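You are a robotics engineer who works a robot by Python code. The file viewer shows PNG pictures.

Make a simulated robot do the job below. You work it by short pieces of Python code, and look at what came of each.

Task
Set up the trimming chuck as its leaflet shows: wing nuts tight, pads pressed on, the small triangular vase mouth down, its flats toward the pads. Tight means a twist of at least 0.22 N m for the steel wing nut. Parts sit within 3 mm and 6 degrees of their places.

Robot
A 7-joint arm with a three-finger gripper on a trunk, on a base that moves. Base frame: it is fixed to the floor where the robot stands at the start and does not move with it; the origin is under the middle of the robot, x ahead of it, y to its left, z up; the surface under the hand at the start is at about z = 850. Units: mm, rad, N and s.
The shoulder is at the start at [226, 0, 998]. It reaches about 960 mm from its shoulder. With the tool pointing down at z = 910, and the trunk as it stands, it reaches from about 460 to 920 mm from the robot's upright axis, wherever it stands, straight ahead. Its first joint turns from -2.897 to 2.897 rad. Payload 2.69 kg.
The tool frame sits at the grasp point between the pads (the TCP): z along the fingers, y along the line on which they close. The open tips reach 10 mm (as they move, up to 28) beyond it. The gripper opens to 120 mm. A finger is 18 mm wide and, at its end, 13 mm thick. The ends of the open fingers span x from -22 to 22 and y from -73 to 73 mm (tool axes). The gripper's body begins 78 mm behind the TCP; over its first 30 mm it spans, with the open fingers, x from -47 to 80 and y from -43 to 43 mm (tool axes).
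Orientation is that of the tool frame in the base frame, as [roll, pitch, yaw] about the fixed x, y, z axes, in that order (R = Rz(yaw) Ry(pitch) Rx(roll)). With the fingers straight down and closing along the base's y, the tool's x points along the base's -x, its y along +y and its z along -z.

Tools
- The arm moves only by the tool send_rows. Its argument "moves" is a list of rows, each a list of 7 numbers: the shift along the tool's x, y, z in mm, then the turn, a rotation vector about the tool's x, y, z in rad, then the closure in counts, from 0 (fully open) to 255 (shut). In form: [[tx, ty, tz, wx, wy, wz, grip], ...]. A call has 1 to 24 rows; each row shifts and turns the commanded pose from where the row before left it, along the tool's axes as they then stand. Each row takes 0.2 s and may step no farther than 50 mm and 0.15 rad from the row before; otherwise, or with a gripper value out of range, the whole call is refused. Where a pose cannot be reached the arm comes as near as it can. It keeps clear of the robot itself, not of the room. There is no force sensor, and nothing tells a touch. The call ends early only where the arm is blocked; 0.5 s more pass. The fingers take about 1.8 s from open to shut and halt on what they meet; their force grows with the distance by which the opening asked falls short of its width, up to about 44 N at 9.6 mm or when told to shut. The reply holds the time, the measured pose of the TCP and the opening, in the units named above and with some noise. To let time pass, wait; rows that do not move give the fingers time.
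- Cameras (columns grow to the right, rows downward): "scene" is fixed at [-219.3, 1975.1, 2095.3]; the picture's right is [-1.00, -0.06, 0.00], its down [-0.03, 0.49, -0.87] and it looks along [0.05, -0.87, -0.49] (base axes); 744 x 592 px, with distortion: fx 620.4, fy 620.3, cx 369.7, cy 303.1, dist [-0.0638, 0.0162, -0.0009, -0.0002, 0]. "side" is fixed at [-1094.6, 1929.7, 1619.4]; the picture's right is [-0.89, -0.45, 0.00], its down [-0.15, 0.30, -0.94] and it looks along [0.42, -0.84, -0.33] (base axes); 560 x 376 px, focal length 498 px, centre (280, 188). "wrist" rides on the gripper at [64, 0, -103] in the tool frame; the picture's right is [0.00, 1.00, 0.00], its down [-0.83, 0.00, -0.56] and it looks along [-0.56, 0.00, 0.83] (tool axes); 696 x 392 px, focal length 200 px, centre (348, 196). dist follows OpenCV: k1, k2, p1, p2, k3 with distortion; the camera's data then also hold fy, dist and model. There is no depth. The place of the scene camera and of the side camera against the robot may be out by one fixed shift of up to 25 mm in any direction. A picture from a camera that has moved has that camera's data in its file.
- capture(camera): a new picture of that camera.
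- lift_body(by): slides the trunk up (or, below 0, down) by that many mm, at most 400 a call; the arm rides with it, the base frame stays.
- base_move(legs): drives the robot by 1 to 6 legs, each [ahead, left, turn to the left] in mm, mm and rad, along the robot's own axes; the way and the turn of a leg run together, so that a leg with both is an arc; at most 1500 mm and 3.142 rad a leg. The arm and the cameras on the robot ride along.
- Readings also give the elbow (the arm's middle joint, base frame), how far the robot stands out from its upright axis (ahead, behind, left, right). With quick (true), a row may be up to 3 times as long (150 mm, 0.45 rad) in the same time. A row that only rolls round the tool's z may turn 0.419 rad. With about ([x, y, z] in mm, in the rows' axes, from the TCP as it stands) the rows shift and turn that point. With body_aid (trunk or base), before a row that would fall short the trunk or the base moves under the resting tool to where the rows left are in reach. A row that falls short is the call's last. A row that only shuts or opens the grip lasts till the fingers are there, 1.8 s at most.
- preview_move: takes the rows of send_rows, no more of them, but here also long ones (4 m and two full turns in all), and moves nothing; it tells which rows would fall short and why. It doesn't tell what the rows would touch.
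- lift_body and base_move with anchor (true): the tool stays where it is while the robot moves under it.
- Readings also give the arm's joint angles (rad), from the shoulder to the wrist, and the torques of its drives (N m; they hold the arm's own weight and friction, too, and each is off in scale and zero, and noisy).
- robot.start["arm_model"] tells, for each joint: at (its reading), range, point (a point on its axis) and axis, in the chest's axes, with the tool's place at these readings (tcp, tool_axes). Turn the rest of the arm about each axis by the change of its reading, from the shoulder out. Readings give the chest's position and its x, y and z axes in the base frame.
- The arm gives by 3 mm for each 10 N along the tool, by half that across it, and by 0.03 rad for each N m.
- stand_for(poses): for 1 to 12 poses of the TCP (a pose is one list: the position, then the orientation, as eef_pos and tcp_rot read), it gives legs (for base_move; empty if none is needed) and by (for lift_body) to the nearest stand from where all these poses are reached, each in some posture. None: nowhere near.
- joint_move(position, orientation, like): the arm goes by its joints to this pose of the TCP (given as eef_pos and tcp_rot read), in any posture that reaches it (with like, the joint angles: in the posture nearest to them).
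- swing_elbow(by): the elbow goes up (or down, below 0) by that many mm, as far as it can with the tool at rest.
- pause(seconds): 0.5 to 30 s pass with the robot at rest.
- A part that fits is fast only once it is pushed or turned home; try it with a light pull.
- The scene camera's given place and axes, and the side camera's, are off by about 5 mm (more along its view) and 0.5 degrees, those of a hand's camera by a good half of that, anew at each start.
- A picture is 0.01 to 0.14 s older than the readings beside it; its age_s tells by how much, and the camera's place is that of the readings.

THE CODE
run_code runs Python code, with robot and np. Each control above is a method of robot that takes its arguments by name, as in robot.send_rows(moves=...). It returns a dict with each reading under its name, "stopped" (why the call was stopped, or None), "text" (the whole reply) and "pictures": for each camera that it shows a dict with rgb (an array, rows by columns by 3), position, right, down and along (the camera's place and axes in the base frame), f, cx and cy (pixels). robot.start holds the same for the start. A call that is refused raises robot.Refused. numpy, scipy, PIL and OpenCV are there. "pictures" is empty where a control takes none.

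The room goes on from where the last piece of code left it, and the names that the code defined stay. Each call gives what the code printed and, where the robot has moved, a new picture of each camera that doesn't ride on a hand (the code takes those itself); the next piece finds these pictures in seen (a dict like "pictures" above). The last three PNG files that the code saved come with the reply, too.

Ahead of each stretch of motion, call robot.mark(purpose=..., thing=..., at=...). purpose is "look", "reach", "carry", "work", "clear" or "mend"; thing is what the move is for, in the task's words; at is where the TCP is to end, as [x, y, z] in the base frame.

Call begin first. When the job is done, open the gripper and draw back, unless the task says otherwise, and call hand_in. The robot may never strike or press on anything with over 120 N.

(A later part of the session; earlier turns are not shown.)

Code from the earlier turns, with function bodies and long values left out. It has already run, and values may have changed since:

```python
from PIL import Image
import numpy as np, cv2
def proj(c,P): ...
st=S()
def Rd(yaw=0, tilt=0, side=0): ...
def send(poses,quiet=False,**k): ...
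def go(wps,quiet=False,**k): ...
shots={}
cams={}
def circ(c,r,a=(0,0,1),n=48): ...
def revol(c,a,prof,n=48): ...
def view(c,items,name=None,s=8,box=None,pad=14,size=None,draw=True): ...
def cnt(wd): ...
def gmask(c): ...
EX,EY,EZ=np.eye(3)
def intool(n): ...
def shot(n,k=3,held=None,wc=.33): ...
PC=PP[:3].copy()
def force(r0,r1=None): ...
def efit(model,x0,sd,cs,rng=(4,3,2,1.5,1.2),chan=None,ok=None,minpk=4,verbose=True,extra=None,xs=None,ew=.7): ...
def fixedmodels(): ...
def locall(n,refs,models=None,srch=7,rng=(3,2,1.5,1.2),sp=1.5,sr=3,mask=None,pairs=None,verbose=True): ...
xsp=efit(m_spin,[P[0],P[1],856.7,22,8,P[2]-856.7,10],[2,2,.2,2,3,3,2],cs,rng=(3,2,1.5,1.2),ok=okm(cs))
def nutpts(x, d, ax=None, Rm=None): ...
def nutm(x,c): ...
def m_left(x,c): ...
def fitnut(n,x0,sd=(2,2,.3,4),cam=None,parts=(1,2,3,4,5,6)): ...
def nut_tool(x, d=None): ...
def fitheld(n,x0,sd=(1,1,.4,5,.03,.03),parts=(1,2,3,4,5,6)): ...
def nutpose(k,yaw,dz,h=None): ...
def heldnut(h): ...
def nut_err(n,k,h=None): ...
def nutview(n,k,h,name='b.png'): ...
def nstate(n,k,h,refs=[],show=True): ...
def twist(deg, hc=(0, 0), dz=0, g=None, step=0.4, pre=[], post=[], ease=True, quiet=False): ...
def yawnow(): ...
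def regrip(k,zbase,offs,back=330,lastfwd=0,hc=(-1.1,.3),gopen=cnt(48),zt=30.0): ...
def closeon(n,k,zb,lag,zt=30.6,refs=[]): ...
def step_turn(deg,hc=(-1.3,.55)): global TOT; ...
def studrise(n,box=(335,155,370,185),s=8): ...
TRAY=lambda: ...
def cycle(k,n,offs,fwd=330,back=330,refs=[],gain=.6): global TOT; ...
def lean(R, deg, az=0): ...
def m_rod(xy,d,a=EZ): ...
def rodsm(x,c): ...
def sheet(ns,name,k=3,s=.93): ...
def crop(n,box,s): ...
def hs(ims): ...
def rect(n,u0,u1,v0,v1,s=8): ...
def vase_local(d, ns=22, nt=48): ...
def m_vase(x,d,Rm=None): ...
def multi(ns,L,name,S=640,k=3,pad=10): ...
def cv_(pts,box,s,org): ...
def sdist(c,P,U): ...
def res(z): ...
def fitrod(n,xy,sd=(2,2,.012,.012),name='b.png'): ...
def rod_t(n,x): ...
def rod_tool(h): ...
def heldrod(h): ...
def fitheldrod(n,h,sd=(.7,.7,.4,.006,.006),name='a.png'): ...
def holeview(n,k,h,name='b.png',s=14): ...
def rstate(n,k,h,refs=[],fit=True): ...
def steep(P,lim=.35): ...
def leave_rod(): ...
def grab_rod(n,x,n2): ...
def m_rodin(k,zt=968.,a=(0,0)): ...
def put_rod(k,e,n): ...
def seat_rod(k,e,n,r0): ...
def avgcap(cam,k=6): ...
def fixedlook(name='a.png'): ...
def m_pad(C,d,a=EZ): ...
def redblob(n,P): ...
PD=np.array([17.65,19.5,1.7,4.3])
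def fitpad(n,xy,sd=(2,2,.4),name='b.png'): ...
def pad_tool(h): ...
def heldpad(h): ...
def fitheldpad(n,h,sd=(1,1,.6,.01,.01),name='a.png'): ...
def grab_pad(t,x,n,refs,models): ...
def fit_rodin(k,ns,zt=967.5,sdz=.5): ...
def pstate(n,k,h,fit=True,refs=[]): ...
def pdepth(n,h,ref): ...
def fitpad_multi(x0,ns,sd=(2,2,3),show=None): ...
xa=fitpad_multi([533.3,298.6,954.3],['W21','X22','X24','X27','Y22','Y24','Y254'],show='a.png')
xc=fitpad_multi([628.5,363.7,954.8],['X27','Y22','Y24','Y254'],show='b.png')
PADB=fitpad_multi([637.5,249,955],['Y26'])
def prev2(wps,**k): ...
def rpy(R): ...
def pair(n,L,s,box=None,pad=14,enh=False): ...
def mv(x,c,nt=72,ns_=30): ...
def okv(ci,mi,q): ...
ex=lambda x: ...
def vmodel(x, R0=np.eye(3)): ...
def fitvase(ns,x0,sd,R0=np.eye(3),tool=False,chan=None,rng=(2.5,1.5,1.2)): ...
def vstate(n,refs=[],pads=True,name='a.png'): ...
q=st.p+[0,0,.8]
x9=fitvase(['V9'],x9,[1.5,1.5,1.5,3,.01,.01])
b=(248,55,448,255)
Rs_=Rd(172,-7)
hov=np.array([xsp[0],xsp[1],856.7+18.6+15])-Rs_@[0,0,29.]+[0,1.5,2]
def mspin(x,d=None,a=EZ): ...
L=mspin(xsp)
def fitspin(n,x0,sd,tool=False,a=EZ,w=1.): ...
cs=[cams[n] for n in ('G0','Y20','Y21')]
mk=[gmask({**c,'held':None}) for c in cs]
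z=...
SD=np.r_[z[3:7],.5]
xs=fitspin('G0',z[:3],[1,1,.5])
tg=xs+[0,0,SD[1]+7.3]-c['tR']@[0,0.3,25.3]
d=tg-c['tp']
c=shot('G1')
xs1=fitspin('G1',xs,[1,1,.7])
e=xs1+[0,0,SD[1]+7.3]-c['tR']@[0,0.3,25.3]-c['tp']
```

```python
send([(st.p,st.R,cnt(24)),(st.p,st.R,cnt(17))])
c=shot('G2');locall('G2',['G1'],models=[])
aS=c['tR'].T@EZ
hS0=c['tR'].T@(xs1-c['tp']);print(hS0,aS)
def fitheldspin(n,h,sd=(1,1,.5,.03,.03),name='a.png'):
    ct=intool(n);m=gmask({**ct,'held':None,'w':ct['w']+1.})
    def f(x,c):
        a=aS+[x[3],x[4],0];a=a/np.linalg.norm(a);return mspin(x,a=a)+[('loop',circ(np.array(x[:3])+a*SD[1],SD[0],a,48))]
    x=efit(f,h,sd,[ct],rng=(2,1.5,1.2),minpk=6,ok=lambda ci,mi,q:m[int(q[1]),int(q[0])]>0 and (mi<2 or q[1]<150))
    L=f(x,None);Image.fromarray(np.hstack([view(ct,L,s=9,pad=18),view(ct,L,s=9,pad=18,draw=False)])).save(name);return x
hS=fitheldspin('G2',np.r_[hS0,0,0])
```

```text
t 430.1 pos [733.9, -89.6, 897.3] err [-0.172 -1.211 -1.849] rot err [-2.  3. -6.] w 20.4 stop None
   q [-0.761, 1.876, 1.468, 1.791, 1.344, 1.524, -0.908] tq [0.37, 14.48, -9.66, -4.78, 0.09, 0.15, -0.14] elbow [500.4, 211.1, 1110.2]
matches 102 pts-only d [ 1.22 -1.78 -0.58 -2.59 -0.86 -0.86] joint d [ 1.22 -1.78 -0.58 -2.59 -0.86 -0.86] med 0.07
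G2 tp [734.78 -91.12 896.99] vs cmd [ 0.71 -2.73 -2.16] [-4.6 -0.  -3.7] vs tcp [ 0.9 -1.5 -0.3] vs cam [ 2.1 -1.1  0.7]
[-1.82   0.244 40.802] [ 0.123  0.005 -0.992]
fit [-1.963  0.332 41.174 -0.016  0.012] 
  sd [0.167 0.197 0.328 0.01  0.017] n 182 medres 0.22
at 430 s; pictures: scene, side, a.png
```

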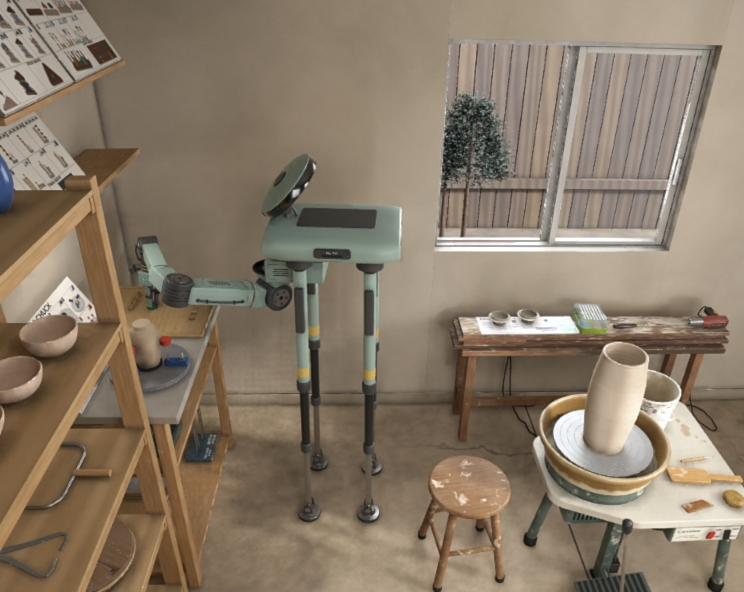

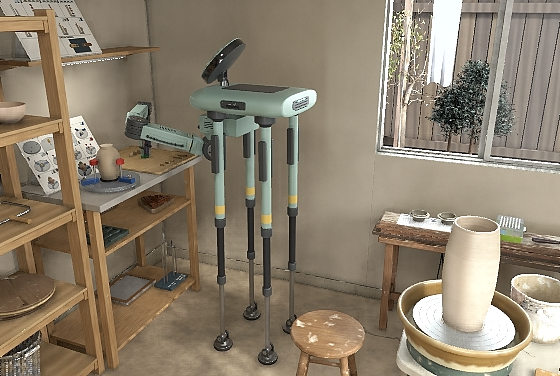

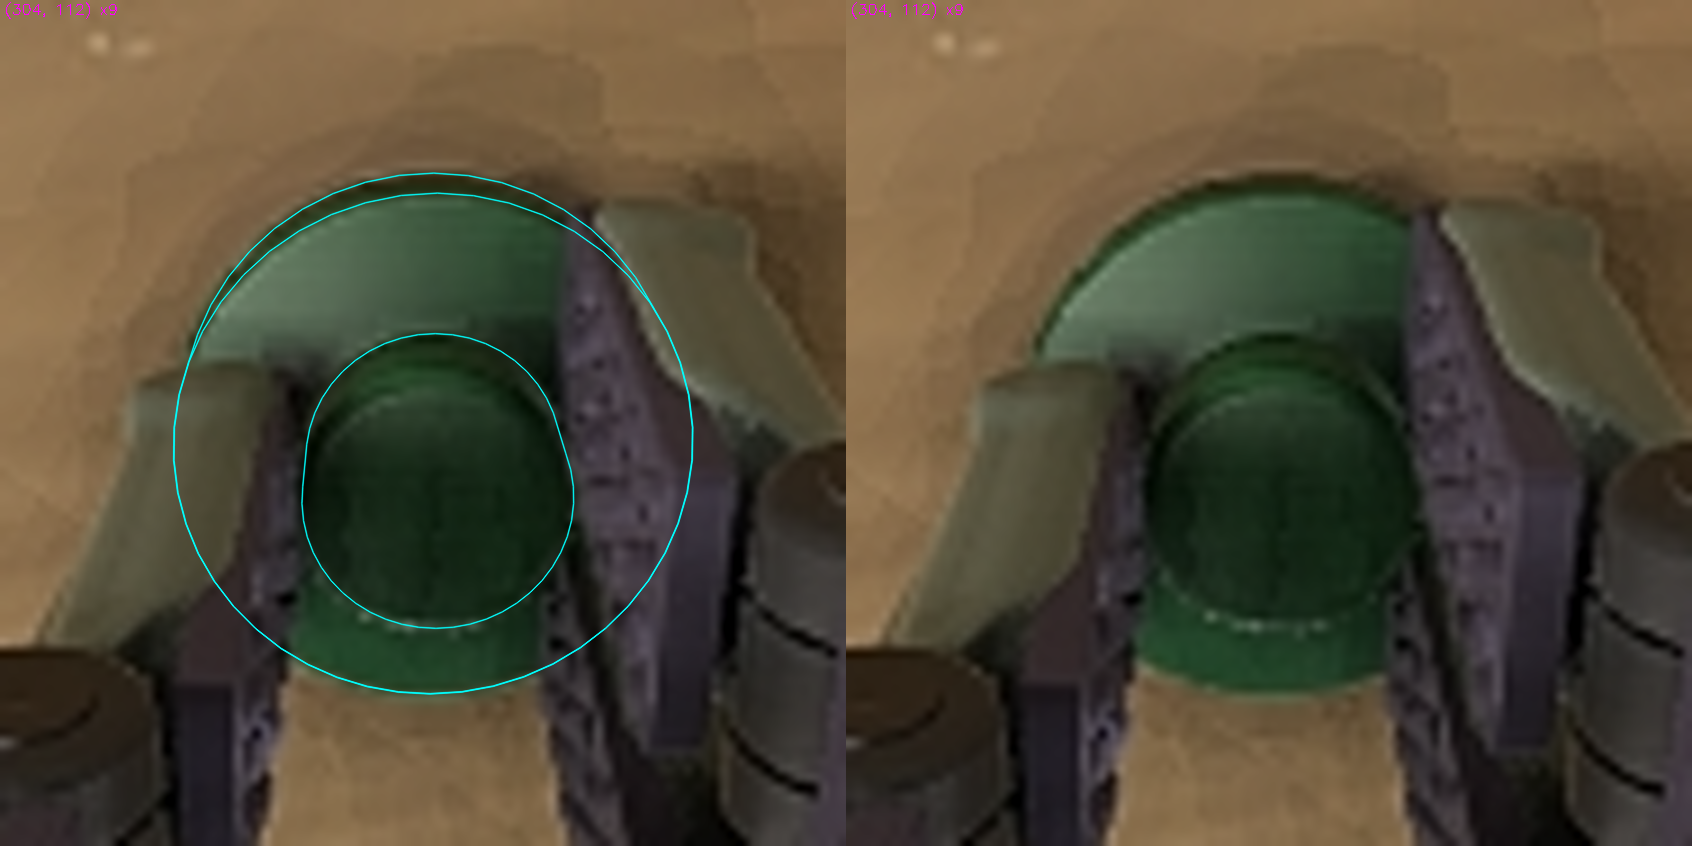

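```python
hSb=np.array([-1.85,.3,40.9])
FT=np.array([(x9[0]+PC[0])/2,(x9[1]+PC[1])/2,1033.4])
tg=FT+[0,0,7]-st.R@hSb-[1.3,-1.5,-2.2]
robot.mark(purpose='carry',thing='spinner',at=list((tg-[0,0,7]).round(1)))
w=[(st.p+[0,0,45],None,None),([665,130,1090],None,None),(tg+[0,0,12],None,None),(tg,None,None)]
prev2(w,step=42,blend=22)
go(w,step=42,blend=22)
HELDS=mspin(hSb,a=aS)[0][1]
def sstate(n,refs=[]):
    c=shot(n,held=HELDS)
    h=fitheldspin(n,hS,name='b.png')
    mk=gmask(c);cv2.fillConvexPoly(mk,cv2.convexHull(proj(c,(vmodel(x9)[0][1]-[PC[0],PC[1],0])*[1.04,1.04,1]+[PC[0],PC[1],0]).round().astype(np.int32)),0)
    locall(n,refs,mask=mk)
    m=gmask({**c,'held':(HELDS-hSb)*1.06+hSb})
    xf_=efit(lambda x,c:vmodel(np.r_[x,x9[3:]]),x9[:3],[1,1,.3],[c],rng=(2,1.5,1.2),minpk=4,ok=lambda ci,mi,q:m[int(q[1]),int(q[0])]>0)
    base=c['tp']+c['tR']@(hSb+h[:3]-hS[:3]);a=c['tR']@(aS+np.r_[h[3:]-hS[3:],0])
    print('spinner base - foot',(base-xf_).round(2),'- PC',(base-PC)[:2].round(2),'lean',(a[:2]*1e3).round(0))
    L=vmodel(np.r_[xf_,x9[3:]])+[m_pad(x,PD)[0] for x in (xa,xc,PADB)]+mspin(base,a=a)
    b=(278,85,418,225);Image.fromarray(np.hstack([view(c,L,s=7,box=b),view(c,L,s=7,box=b,draw=False)])).save('a.png')
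    return base,xf_
base,xf_=sstate('G3')
```

```text
every row is in reach -> 
t 433.3 pos [595.5, 305.5, 1080.1] err [-0.071 -0.964 -3.321] rot err [-1. -1. -7.] w 20.4 stop None
   q [-1.6, 1.944, 1.084, 1.569, 1.155, 1.899, -0.014] tq [0.26, 14.37, -8.31, -4.61, 0.02, -0.08, -0.05] elbow [249.0, 331.7, 1140.7]
fit [-2.053 -0.076 41.124 -0.029  0.021] 
  sd [0.197 0.187 0.335 0.01  0.016] n 172 medres 0.22
matches 0 pts-only d [0. 0. 0. 0. 0. 0.] joint d [ 1.   -0.78 -1.33 -1.28 -1.07  0.04] med None
G3 tp [ 596.47  305.61 1079.82] vs cmd [ 0.89 -0.86 -3.6 ] [-1.7 -2.8 -4.1] vs tcp [ 1.   0.1 -0.3] vs cam [ 1.1 -1.6 -0.2]
fit [ 600.571  304.365 1033.725] 
  sd [0.074 0.075 0.263] n 269 medres 0.26
spinner base - foot [-0.96  0.84  5.33] - PC [-0.48  1.31] lean [-17. -10.]
at 433 s; pictures: scene, side, b.png, a.png
```

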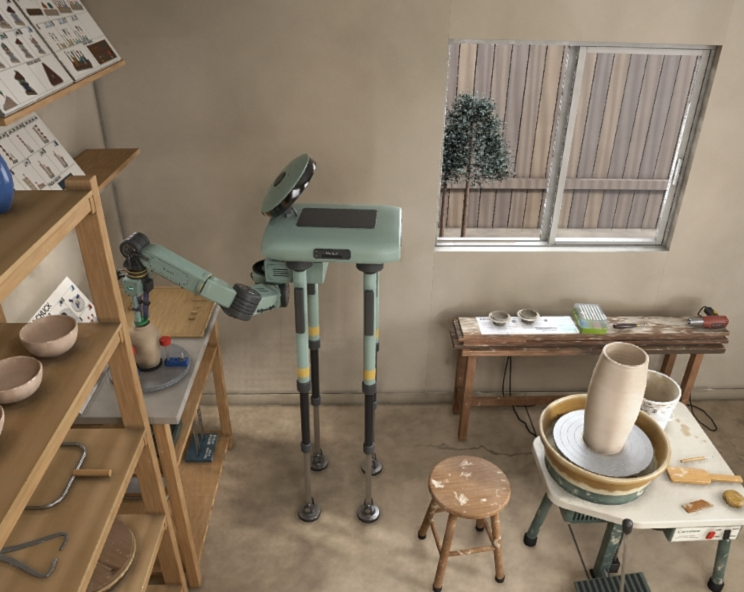

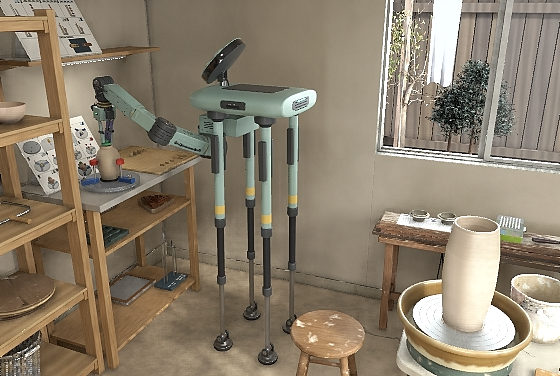

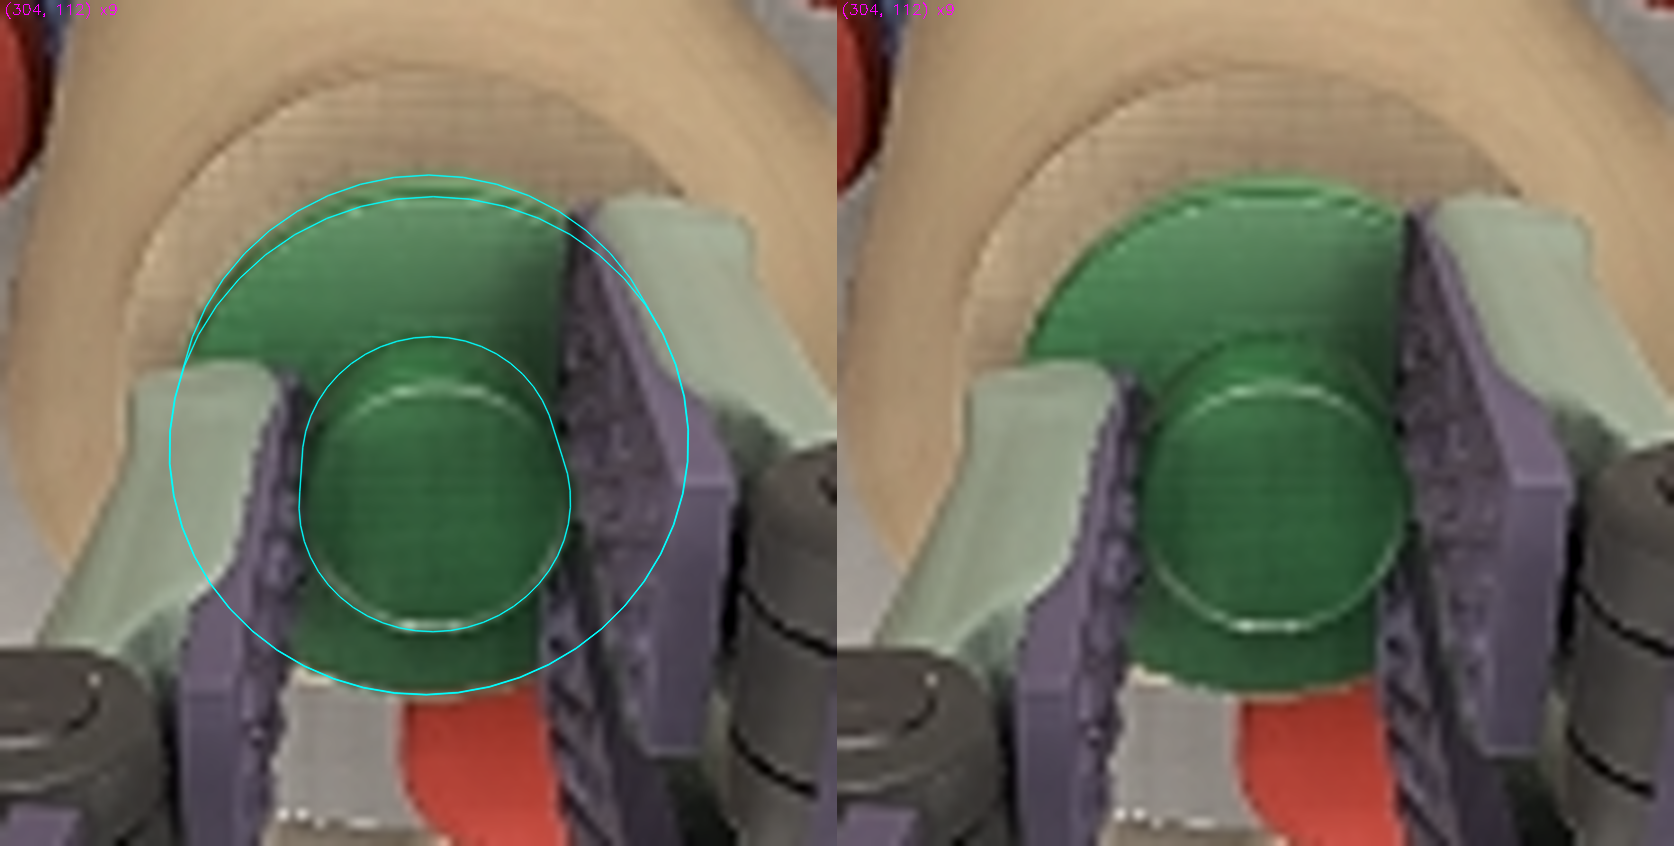

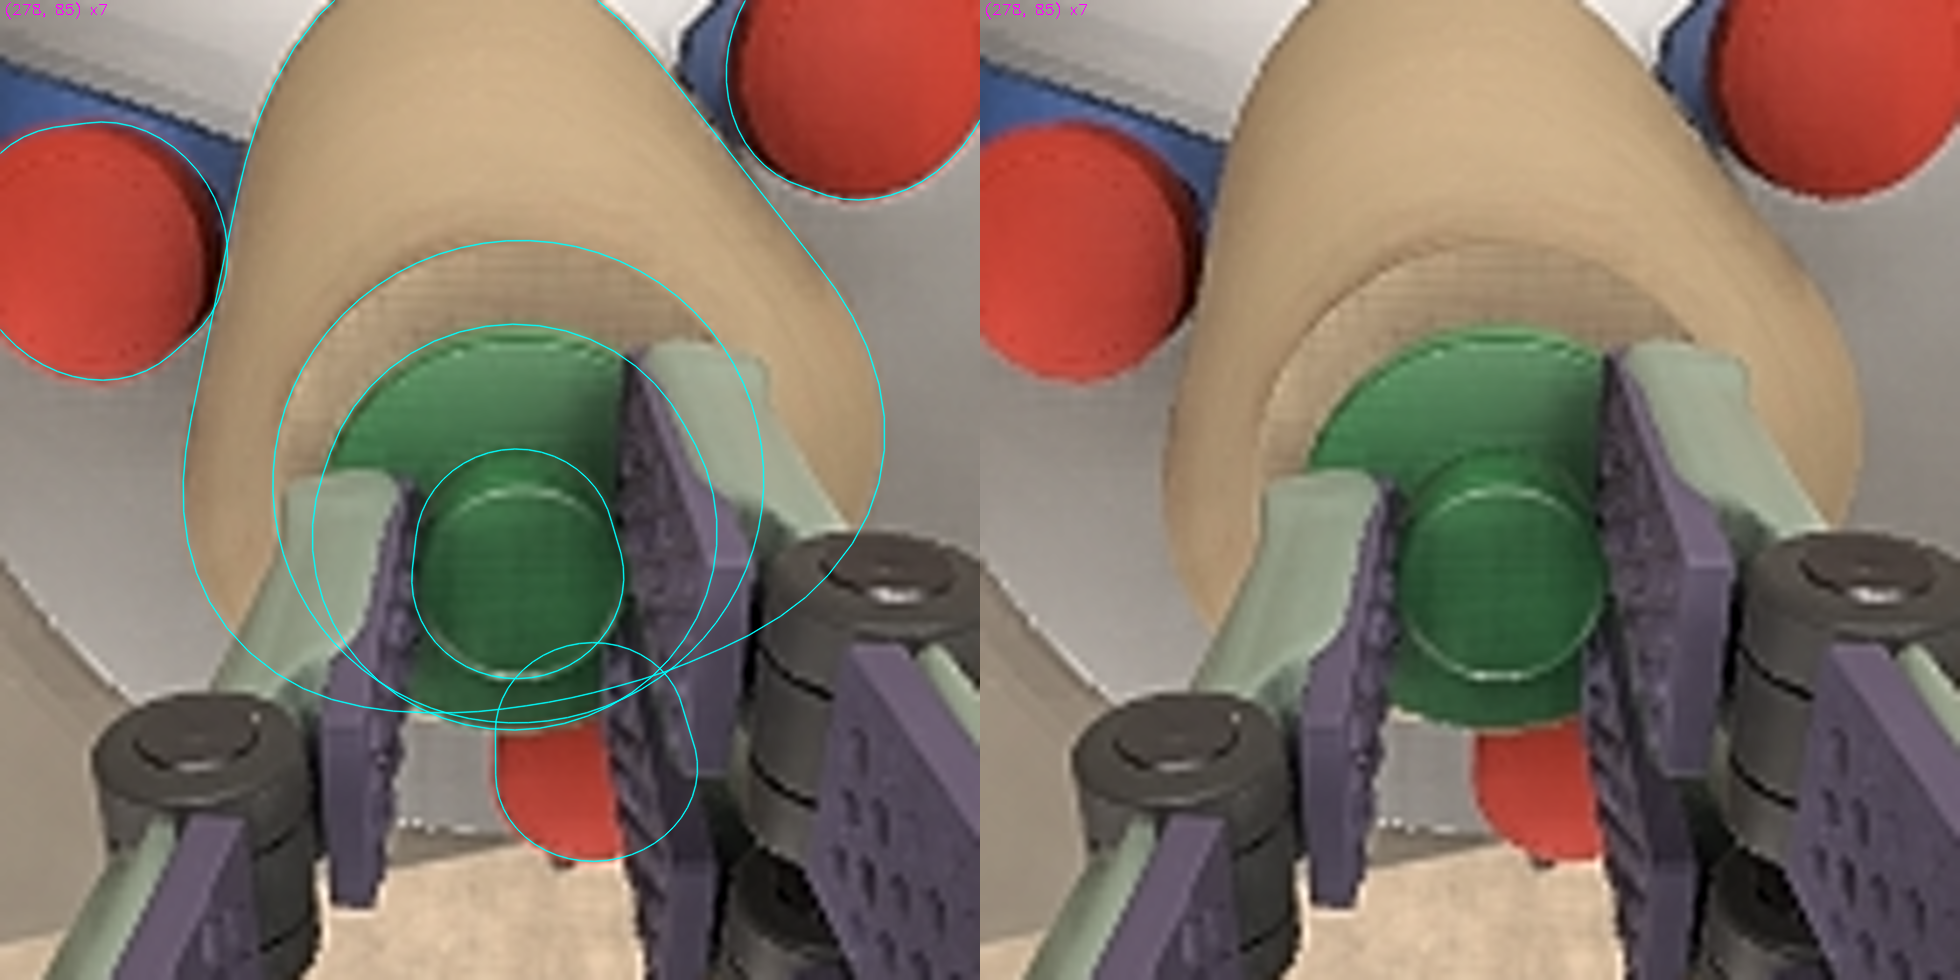

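```python
r0=st.last
go([(st.p+[.3,-.6,-3],None,None),(st.p+[.3,-.6,-6.4],None,None)],step=3.2,blend=1)
force(r0)
base,xf_=sstate('G4',['G3'])
```

```text
t 434.4 pos [596.7, 304.9, 1074.8] err [ 0.829 -0.964 -2.221] rot err [ 1. -1. -7.] w 20.4 stop None
   q [-1.599, 1.939, 1.091, 1.581, 1.161, 1.89, -0.021] tq [0.63, 14.19, -8.04, -4.72, -0.14, -0.04, -0.18] elbow [247.1, 332.7, 1144.6]
  force on hand [0.1 0.5 0.6] dtq [ 0.37 -0.18  0.27 -0.11 -0.16  0.04 -0.13]
fit [-1.597  0.199 40.793 -0.044  0.006] 
  sd [0.165 0.177 0.319 0.009 0.016] n 177 medres 0.21
matches 143 pts-only d [ 1.74 -1.2  -1.09 -0.71 -1.79  0.68] joint d [ 1.75 -1.16 -1.1  -0.77 -1.78  0.67] med 0.13
G4 tp [ 598.39  304.45 1074.67] vs cmd [ 2.51 -1.41 -2.35] [ 0.2 -2.8 -3. ] vs tcp [ 1.7 -0.4 -0.1] vs cam [ 1.1 -1.6 -0.8]
fit [ 600.5    304.262 1033.964] 
  sd [0.061 0.07  0.204] n 283 medres 0.19
spinner base - foot [ 1.4  -0.46  0.32] - PC [ 1.8 -0.1] lean [-29.   5.]
at 434 s; pictures: scene, side, b.png, a.png
```

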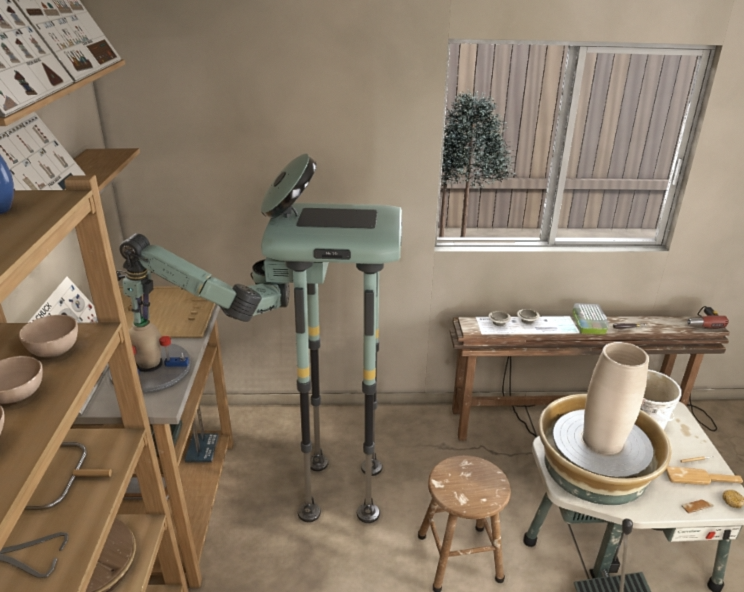

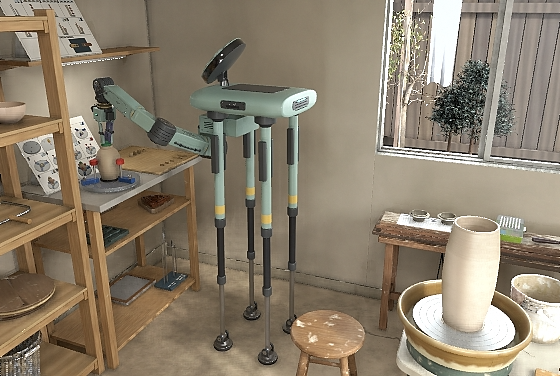

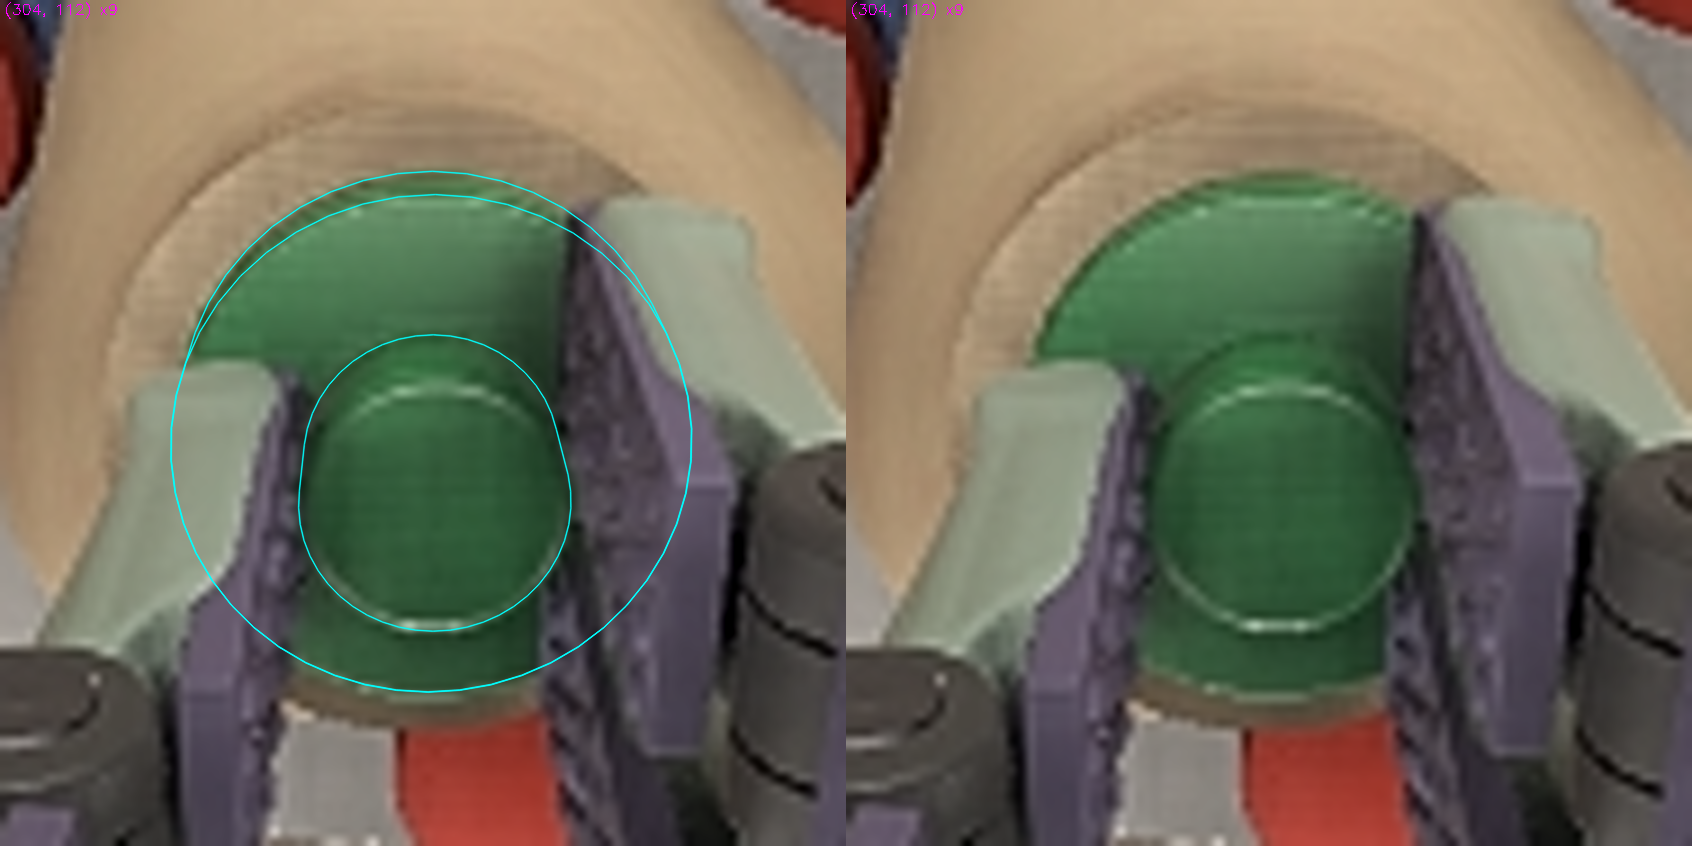

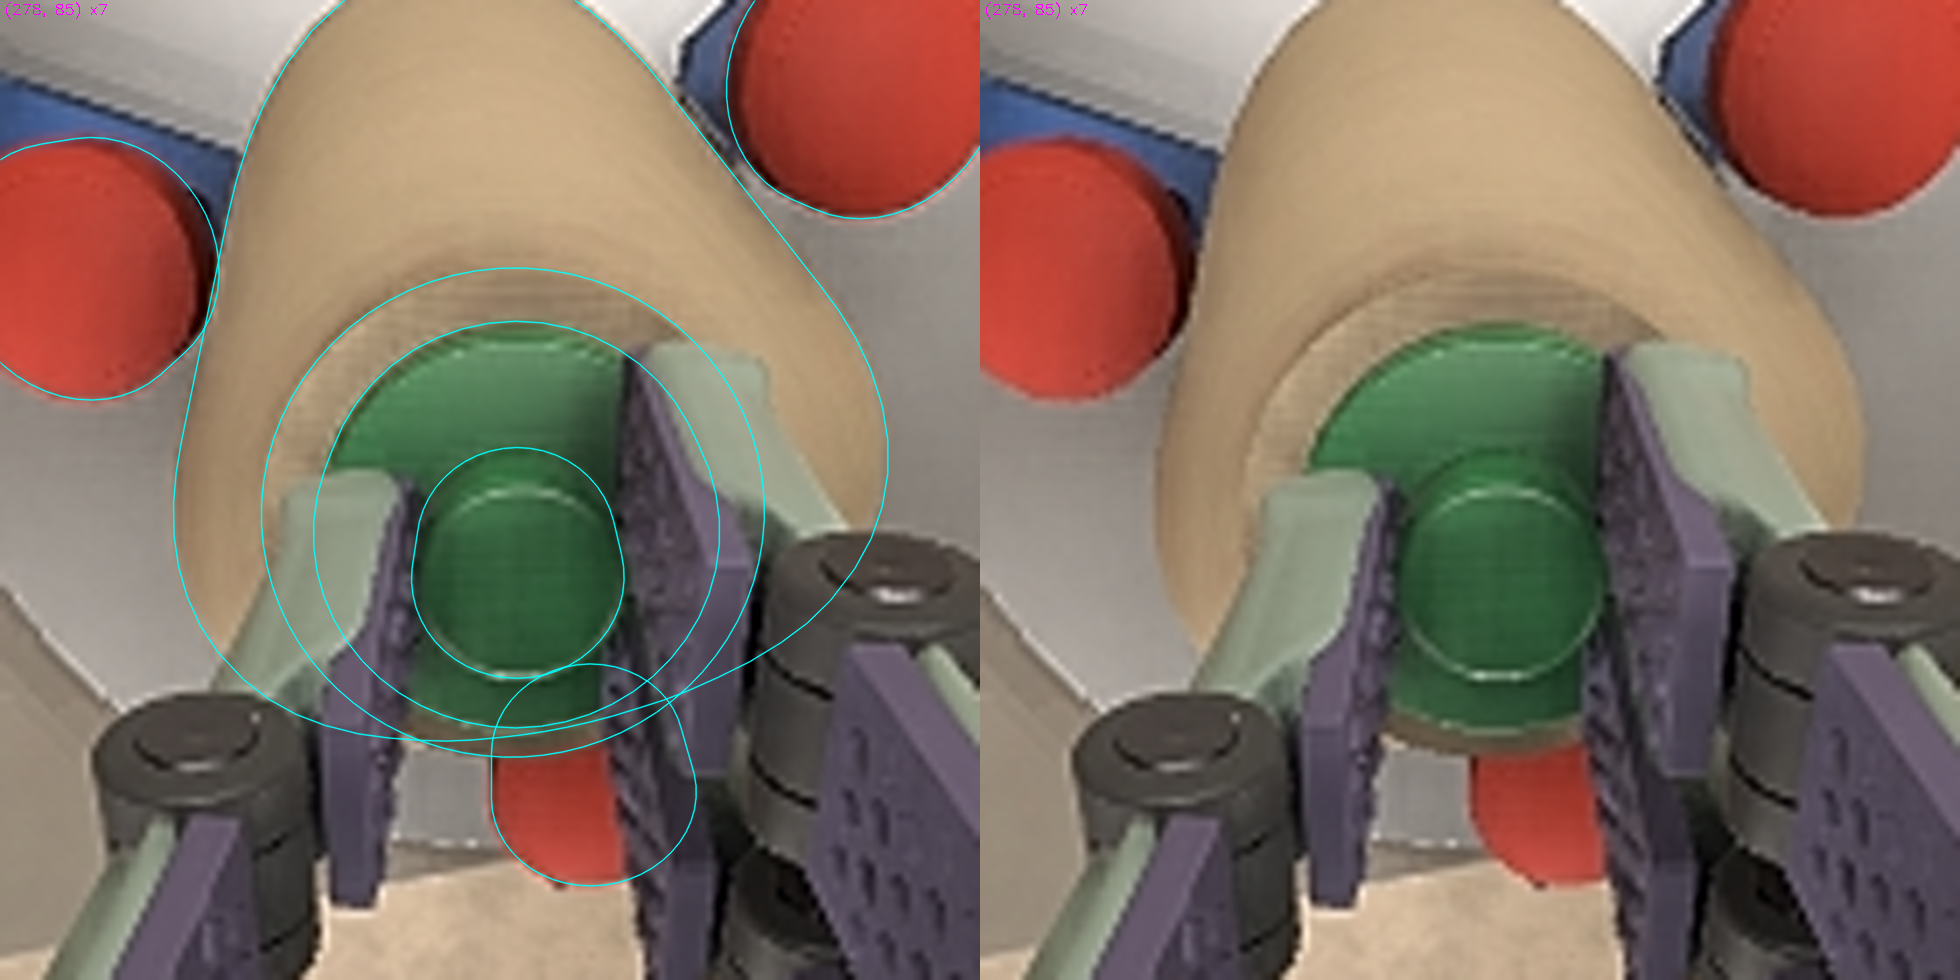

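```python
send([(st.p+[-1.1,.2,0],st.R,st.g),(st.p+[-1.1,.2,-.6],st.R,st.g)])
force(r0)
base,xf_=sstate('G5',['G4'])
```

```text
t 434.9 pos [595.9, 305.4, 1075.8] err [ 1.129 -0.664 -0.621] rot err [ 1. -1. -7.] w 20.4 stop None
   q [-1.602, 1.937, 1.089, 1.583, 1.161, 1.89, -0.019] tq [0.38, 13.11, -7.57, -3.69, -0.01, 0.29, -0.06] elbow [245.4, 328.3, 1142.7]
  force on hand [1.1 0.4 3. ] dtq [ 0.12 -1.26  0.74  0.92 -0.03  0.37 -0.01]
fit [-1.586  0.183 40.8   -0.045  0.005] 
  sd [0.166 0.18  0.324 0.01  0.016] n 178 medres 0.21
matches 147 pts-only d [ 1.73 -0.86 -1.44 -0.57 -1.95  0.56] joint d [ 1.74 -0.87 -1.43 -0.55 -1.92  0.56] med 0.11
G5 tp [ 597.18  305.07 1074.66] vs cmd [ 2.41 -0.99 -1.76] [ 0.  -3.2 -3.2] vs tcp [ 1.3 -0.3 -1.1] vs cam [ 1.5 -1.3 -1.4]
fit [ 600.486  304.445 1033.877] 
  sd [0.067 0.072 0.221] n 280 medres 0.24
spinner base - foot [ 0.24 -0.01  0.39] - PC [0.63 0.53] lean [-31.   6.]
at 435 s; pictures: scene, side, b.png, a.png
```

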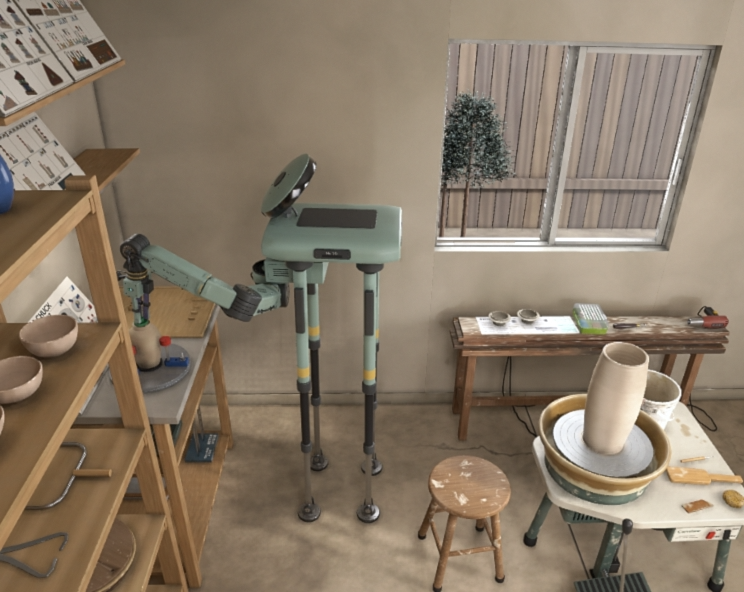

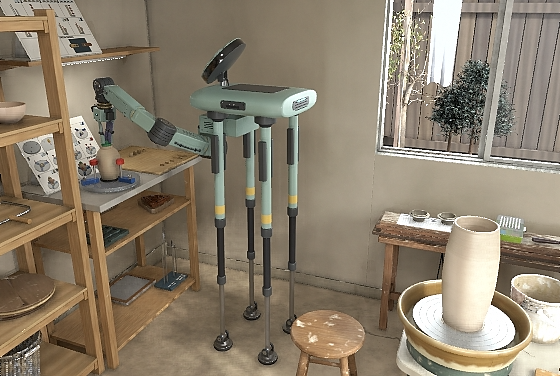

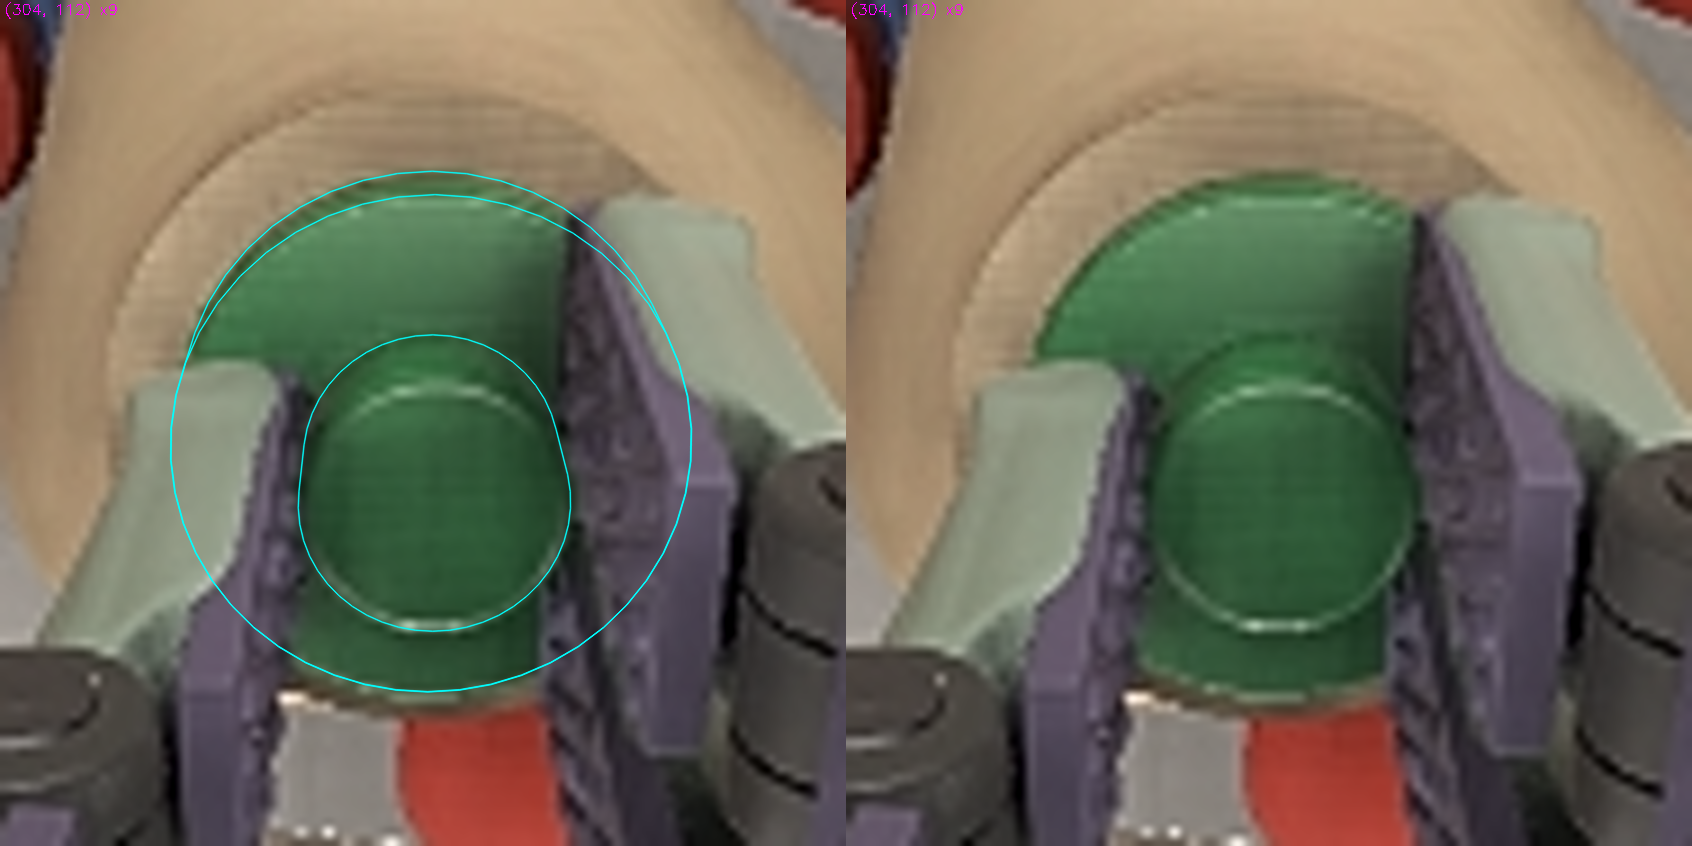

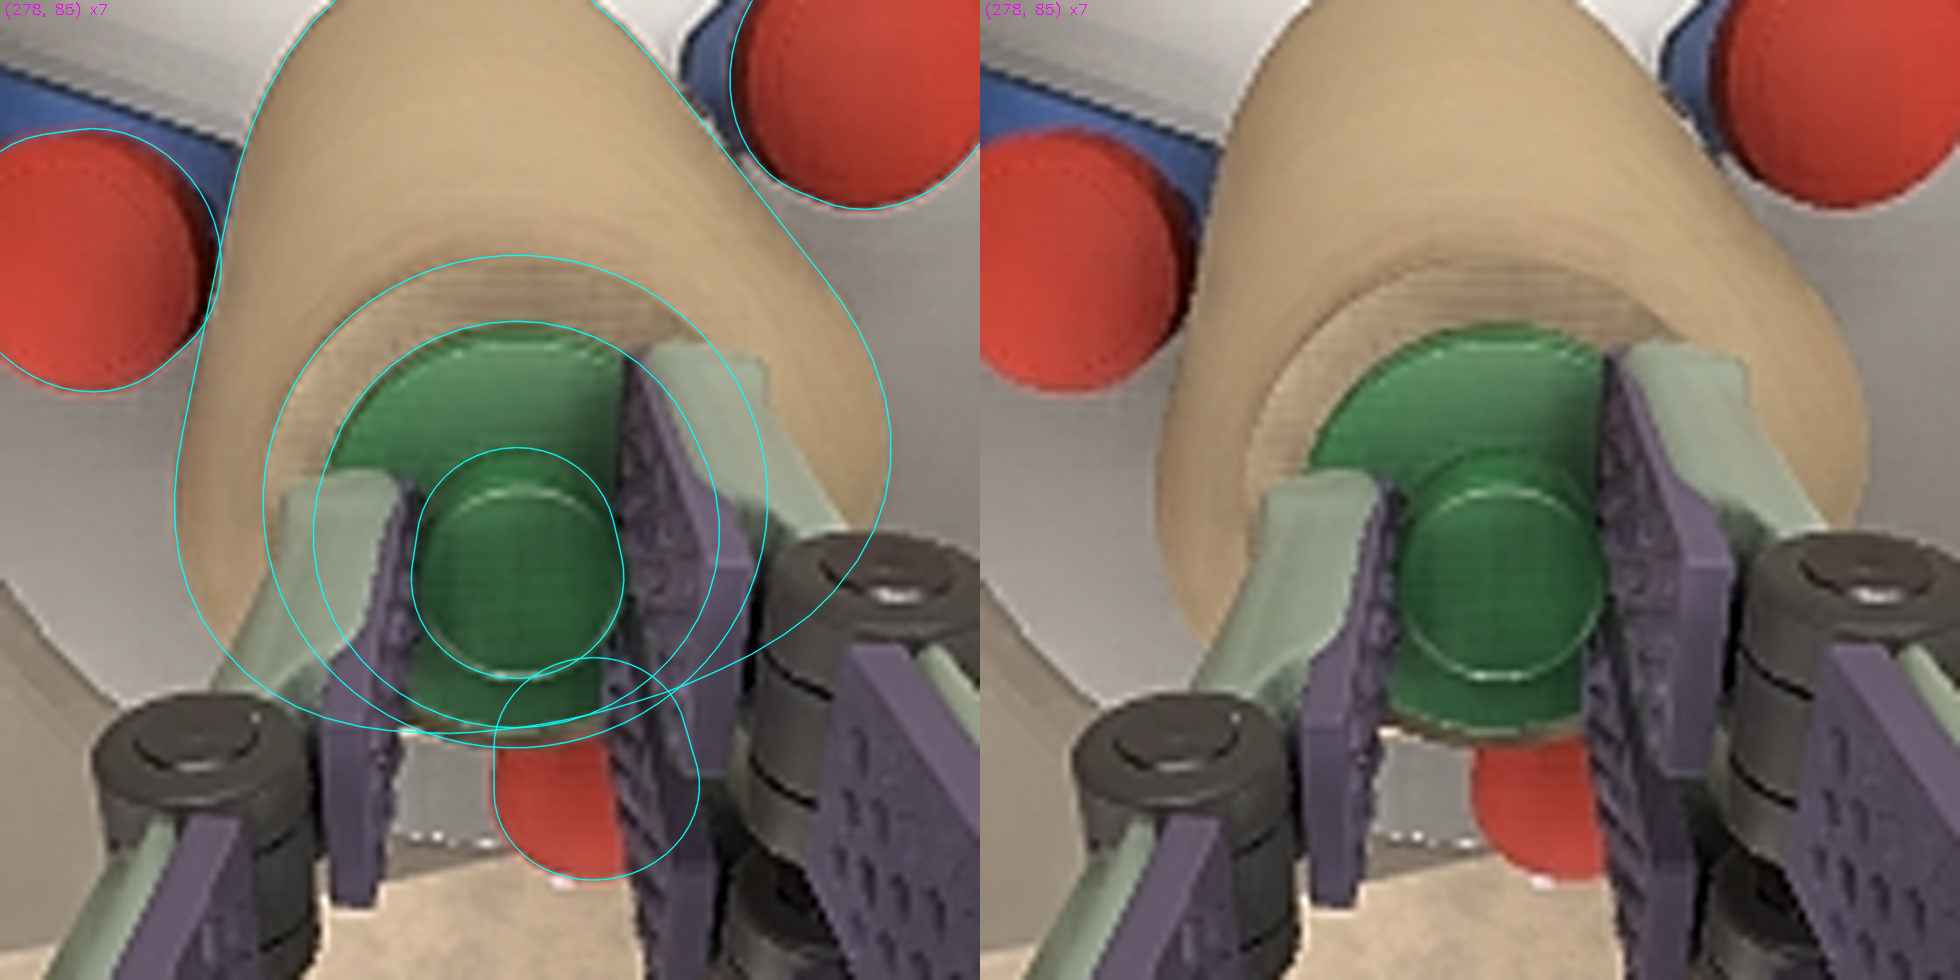

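```python
robot.mark(purpose='clear',thing='spinner',at=[575,295,1118])
send([(st.p,st.R,cnt(36))],quiet=True)
w=[(st.p+[-2,0,20],None,cnt(60)),([578,298,1118],Rd(176,-17),cnt(110))]
prev2(w,step=16,rot=.07,blend=8)
go(w,step=16,rot=.07,blend=8)
send([(st.p,st.R,st.g)],quiet=True) if st.last['gripper_width']<100 else None
c=shot('F0')
mk=gmask(c);cv2.fillConvexPoly(mk,cv2.convexHull(proj(c,(vmodel(x9)[0][1]-[PC[0],PC[1],0])*[1.04,1.04,1]+[PC[0],PC[1],0]).round().astype(np.int32)),0)
locall('F0',['V9'],mask=mk)
xF=fitvase(['F0'],x9,[1.5,1.5,1.,3,.005,.005]);print('vase rel PC',(xF[:2]-PC[:2]).round(2))
xS=fitspin('F0',[xF[0],xF[1],xF[2]],[2,2,.3]);print('spinner rel foot',(xS-xF[:3]).round(2))
for x in (xa,PADB,xc): fitpad_multi(x,['F0'],sd=(2,2,1))
L=fixedmodels()+[m_pad(x,PD)[0] for x in (xa,xc,PADB)]+vmodel(xF)+mspin(xS)
b=(250,45,450,245);Image.fromarray(np.hstack([view(c,L,s=5,box=b),view(c,L,s=5,box=b,draw=False)])).save('b.png')
Image.fromarray(shots['F0']['rgb']).resize((1740,980),Image.BICUBIC).save('c.png')
fixedlook()
```

```text
every row is in reach -> 
t 437.2 pos [579.0, 299.5, 1115.3] err [ 1.   1.5 -2.7] rot err [ 3. -2. -0.] w 110.0 stop None
   q [-1.712, 1.927, 0.949, 1.66, 1.133, 1.812, -0.11] tq [0.88, 12.64, -7.54, -5.26, -0.12, -0.2, -0.06] elbow [207.3, 333.0, 1141.7]
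matches 186 pts-only d [ 0.56 -1.58 -0.7   0.7  -2.32  2.57] joint d [ 0.44 -1.49 -0.89  0.38 -2.97  2.49] med 0.15
F0 tp [ 578.48  297.41 1115.02] vs cmd [ 0.48 -0.59 -2.98] [ 2.7 -4.8  1.8] vs tcp [-0.5 -2.1 -0.3] vs cam [ 1.4 -1.8  0.6]
fit [ 600.049  304.542 1033.973  125.04    -0.001   -0.004] 
  sd [0.083 0.085 0.235 0.247 0.002 0.002] n 462 medres 0.14
vase rel PC [-0.05  0.64]
fit [ 599.246  304.575 1034.055] 
  sd [0.101 0.112 0.273] n 149 medres 0.26
spinner rel foot [-0.8   0.03  0.08]
fit [532.559 298.459 954.723] 
  sd [0.377 0.178 0.909] n 74 medres 0.16
fit [638.594 248.326 954.352] 
  sd [0.202 0.249 0.858] n 100 medres 0.17
fit [628.296 364.823 954.964] 
  sd [0.173 0.329 0.883] n 84 medres 0.16
at 437 s; pictures: scene, side, b.png, c.png, a.png
```

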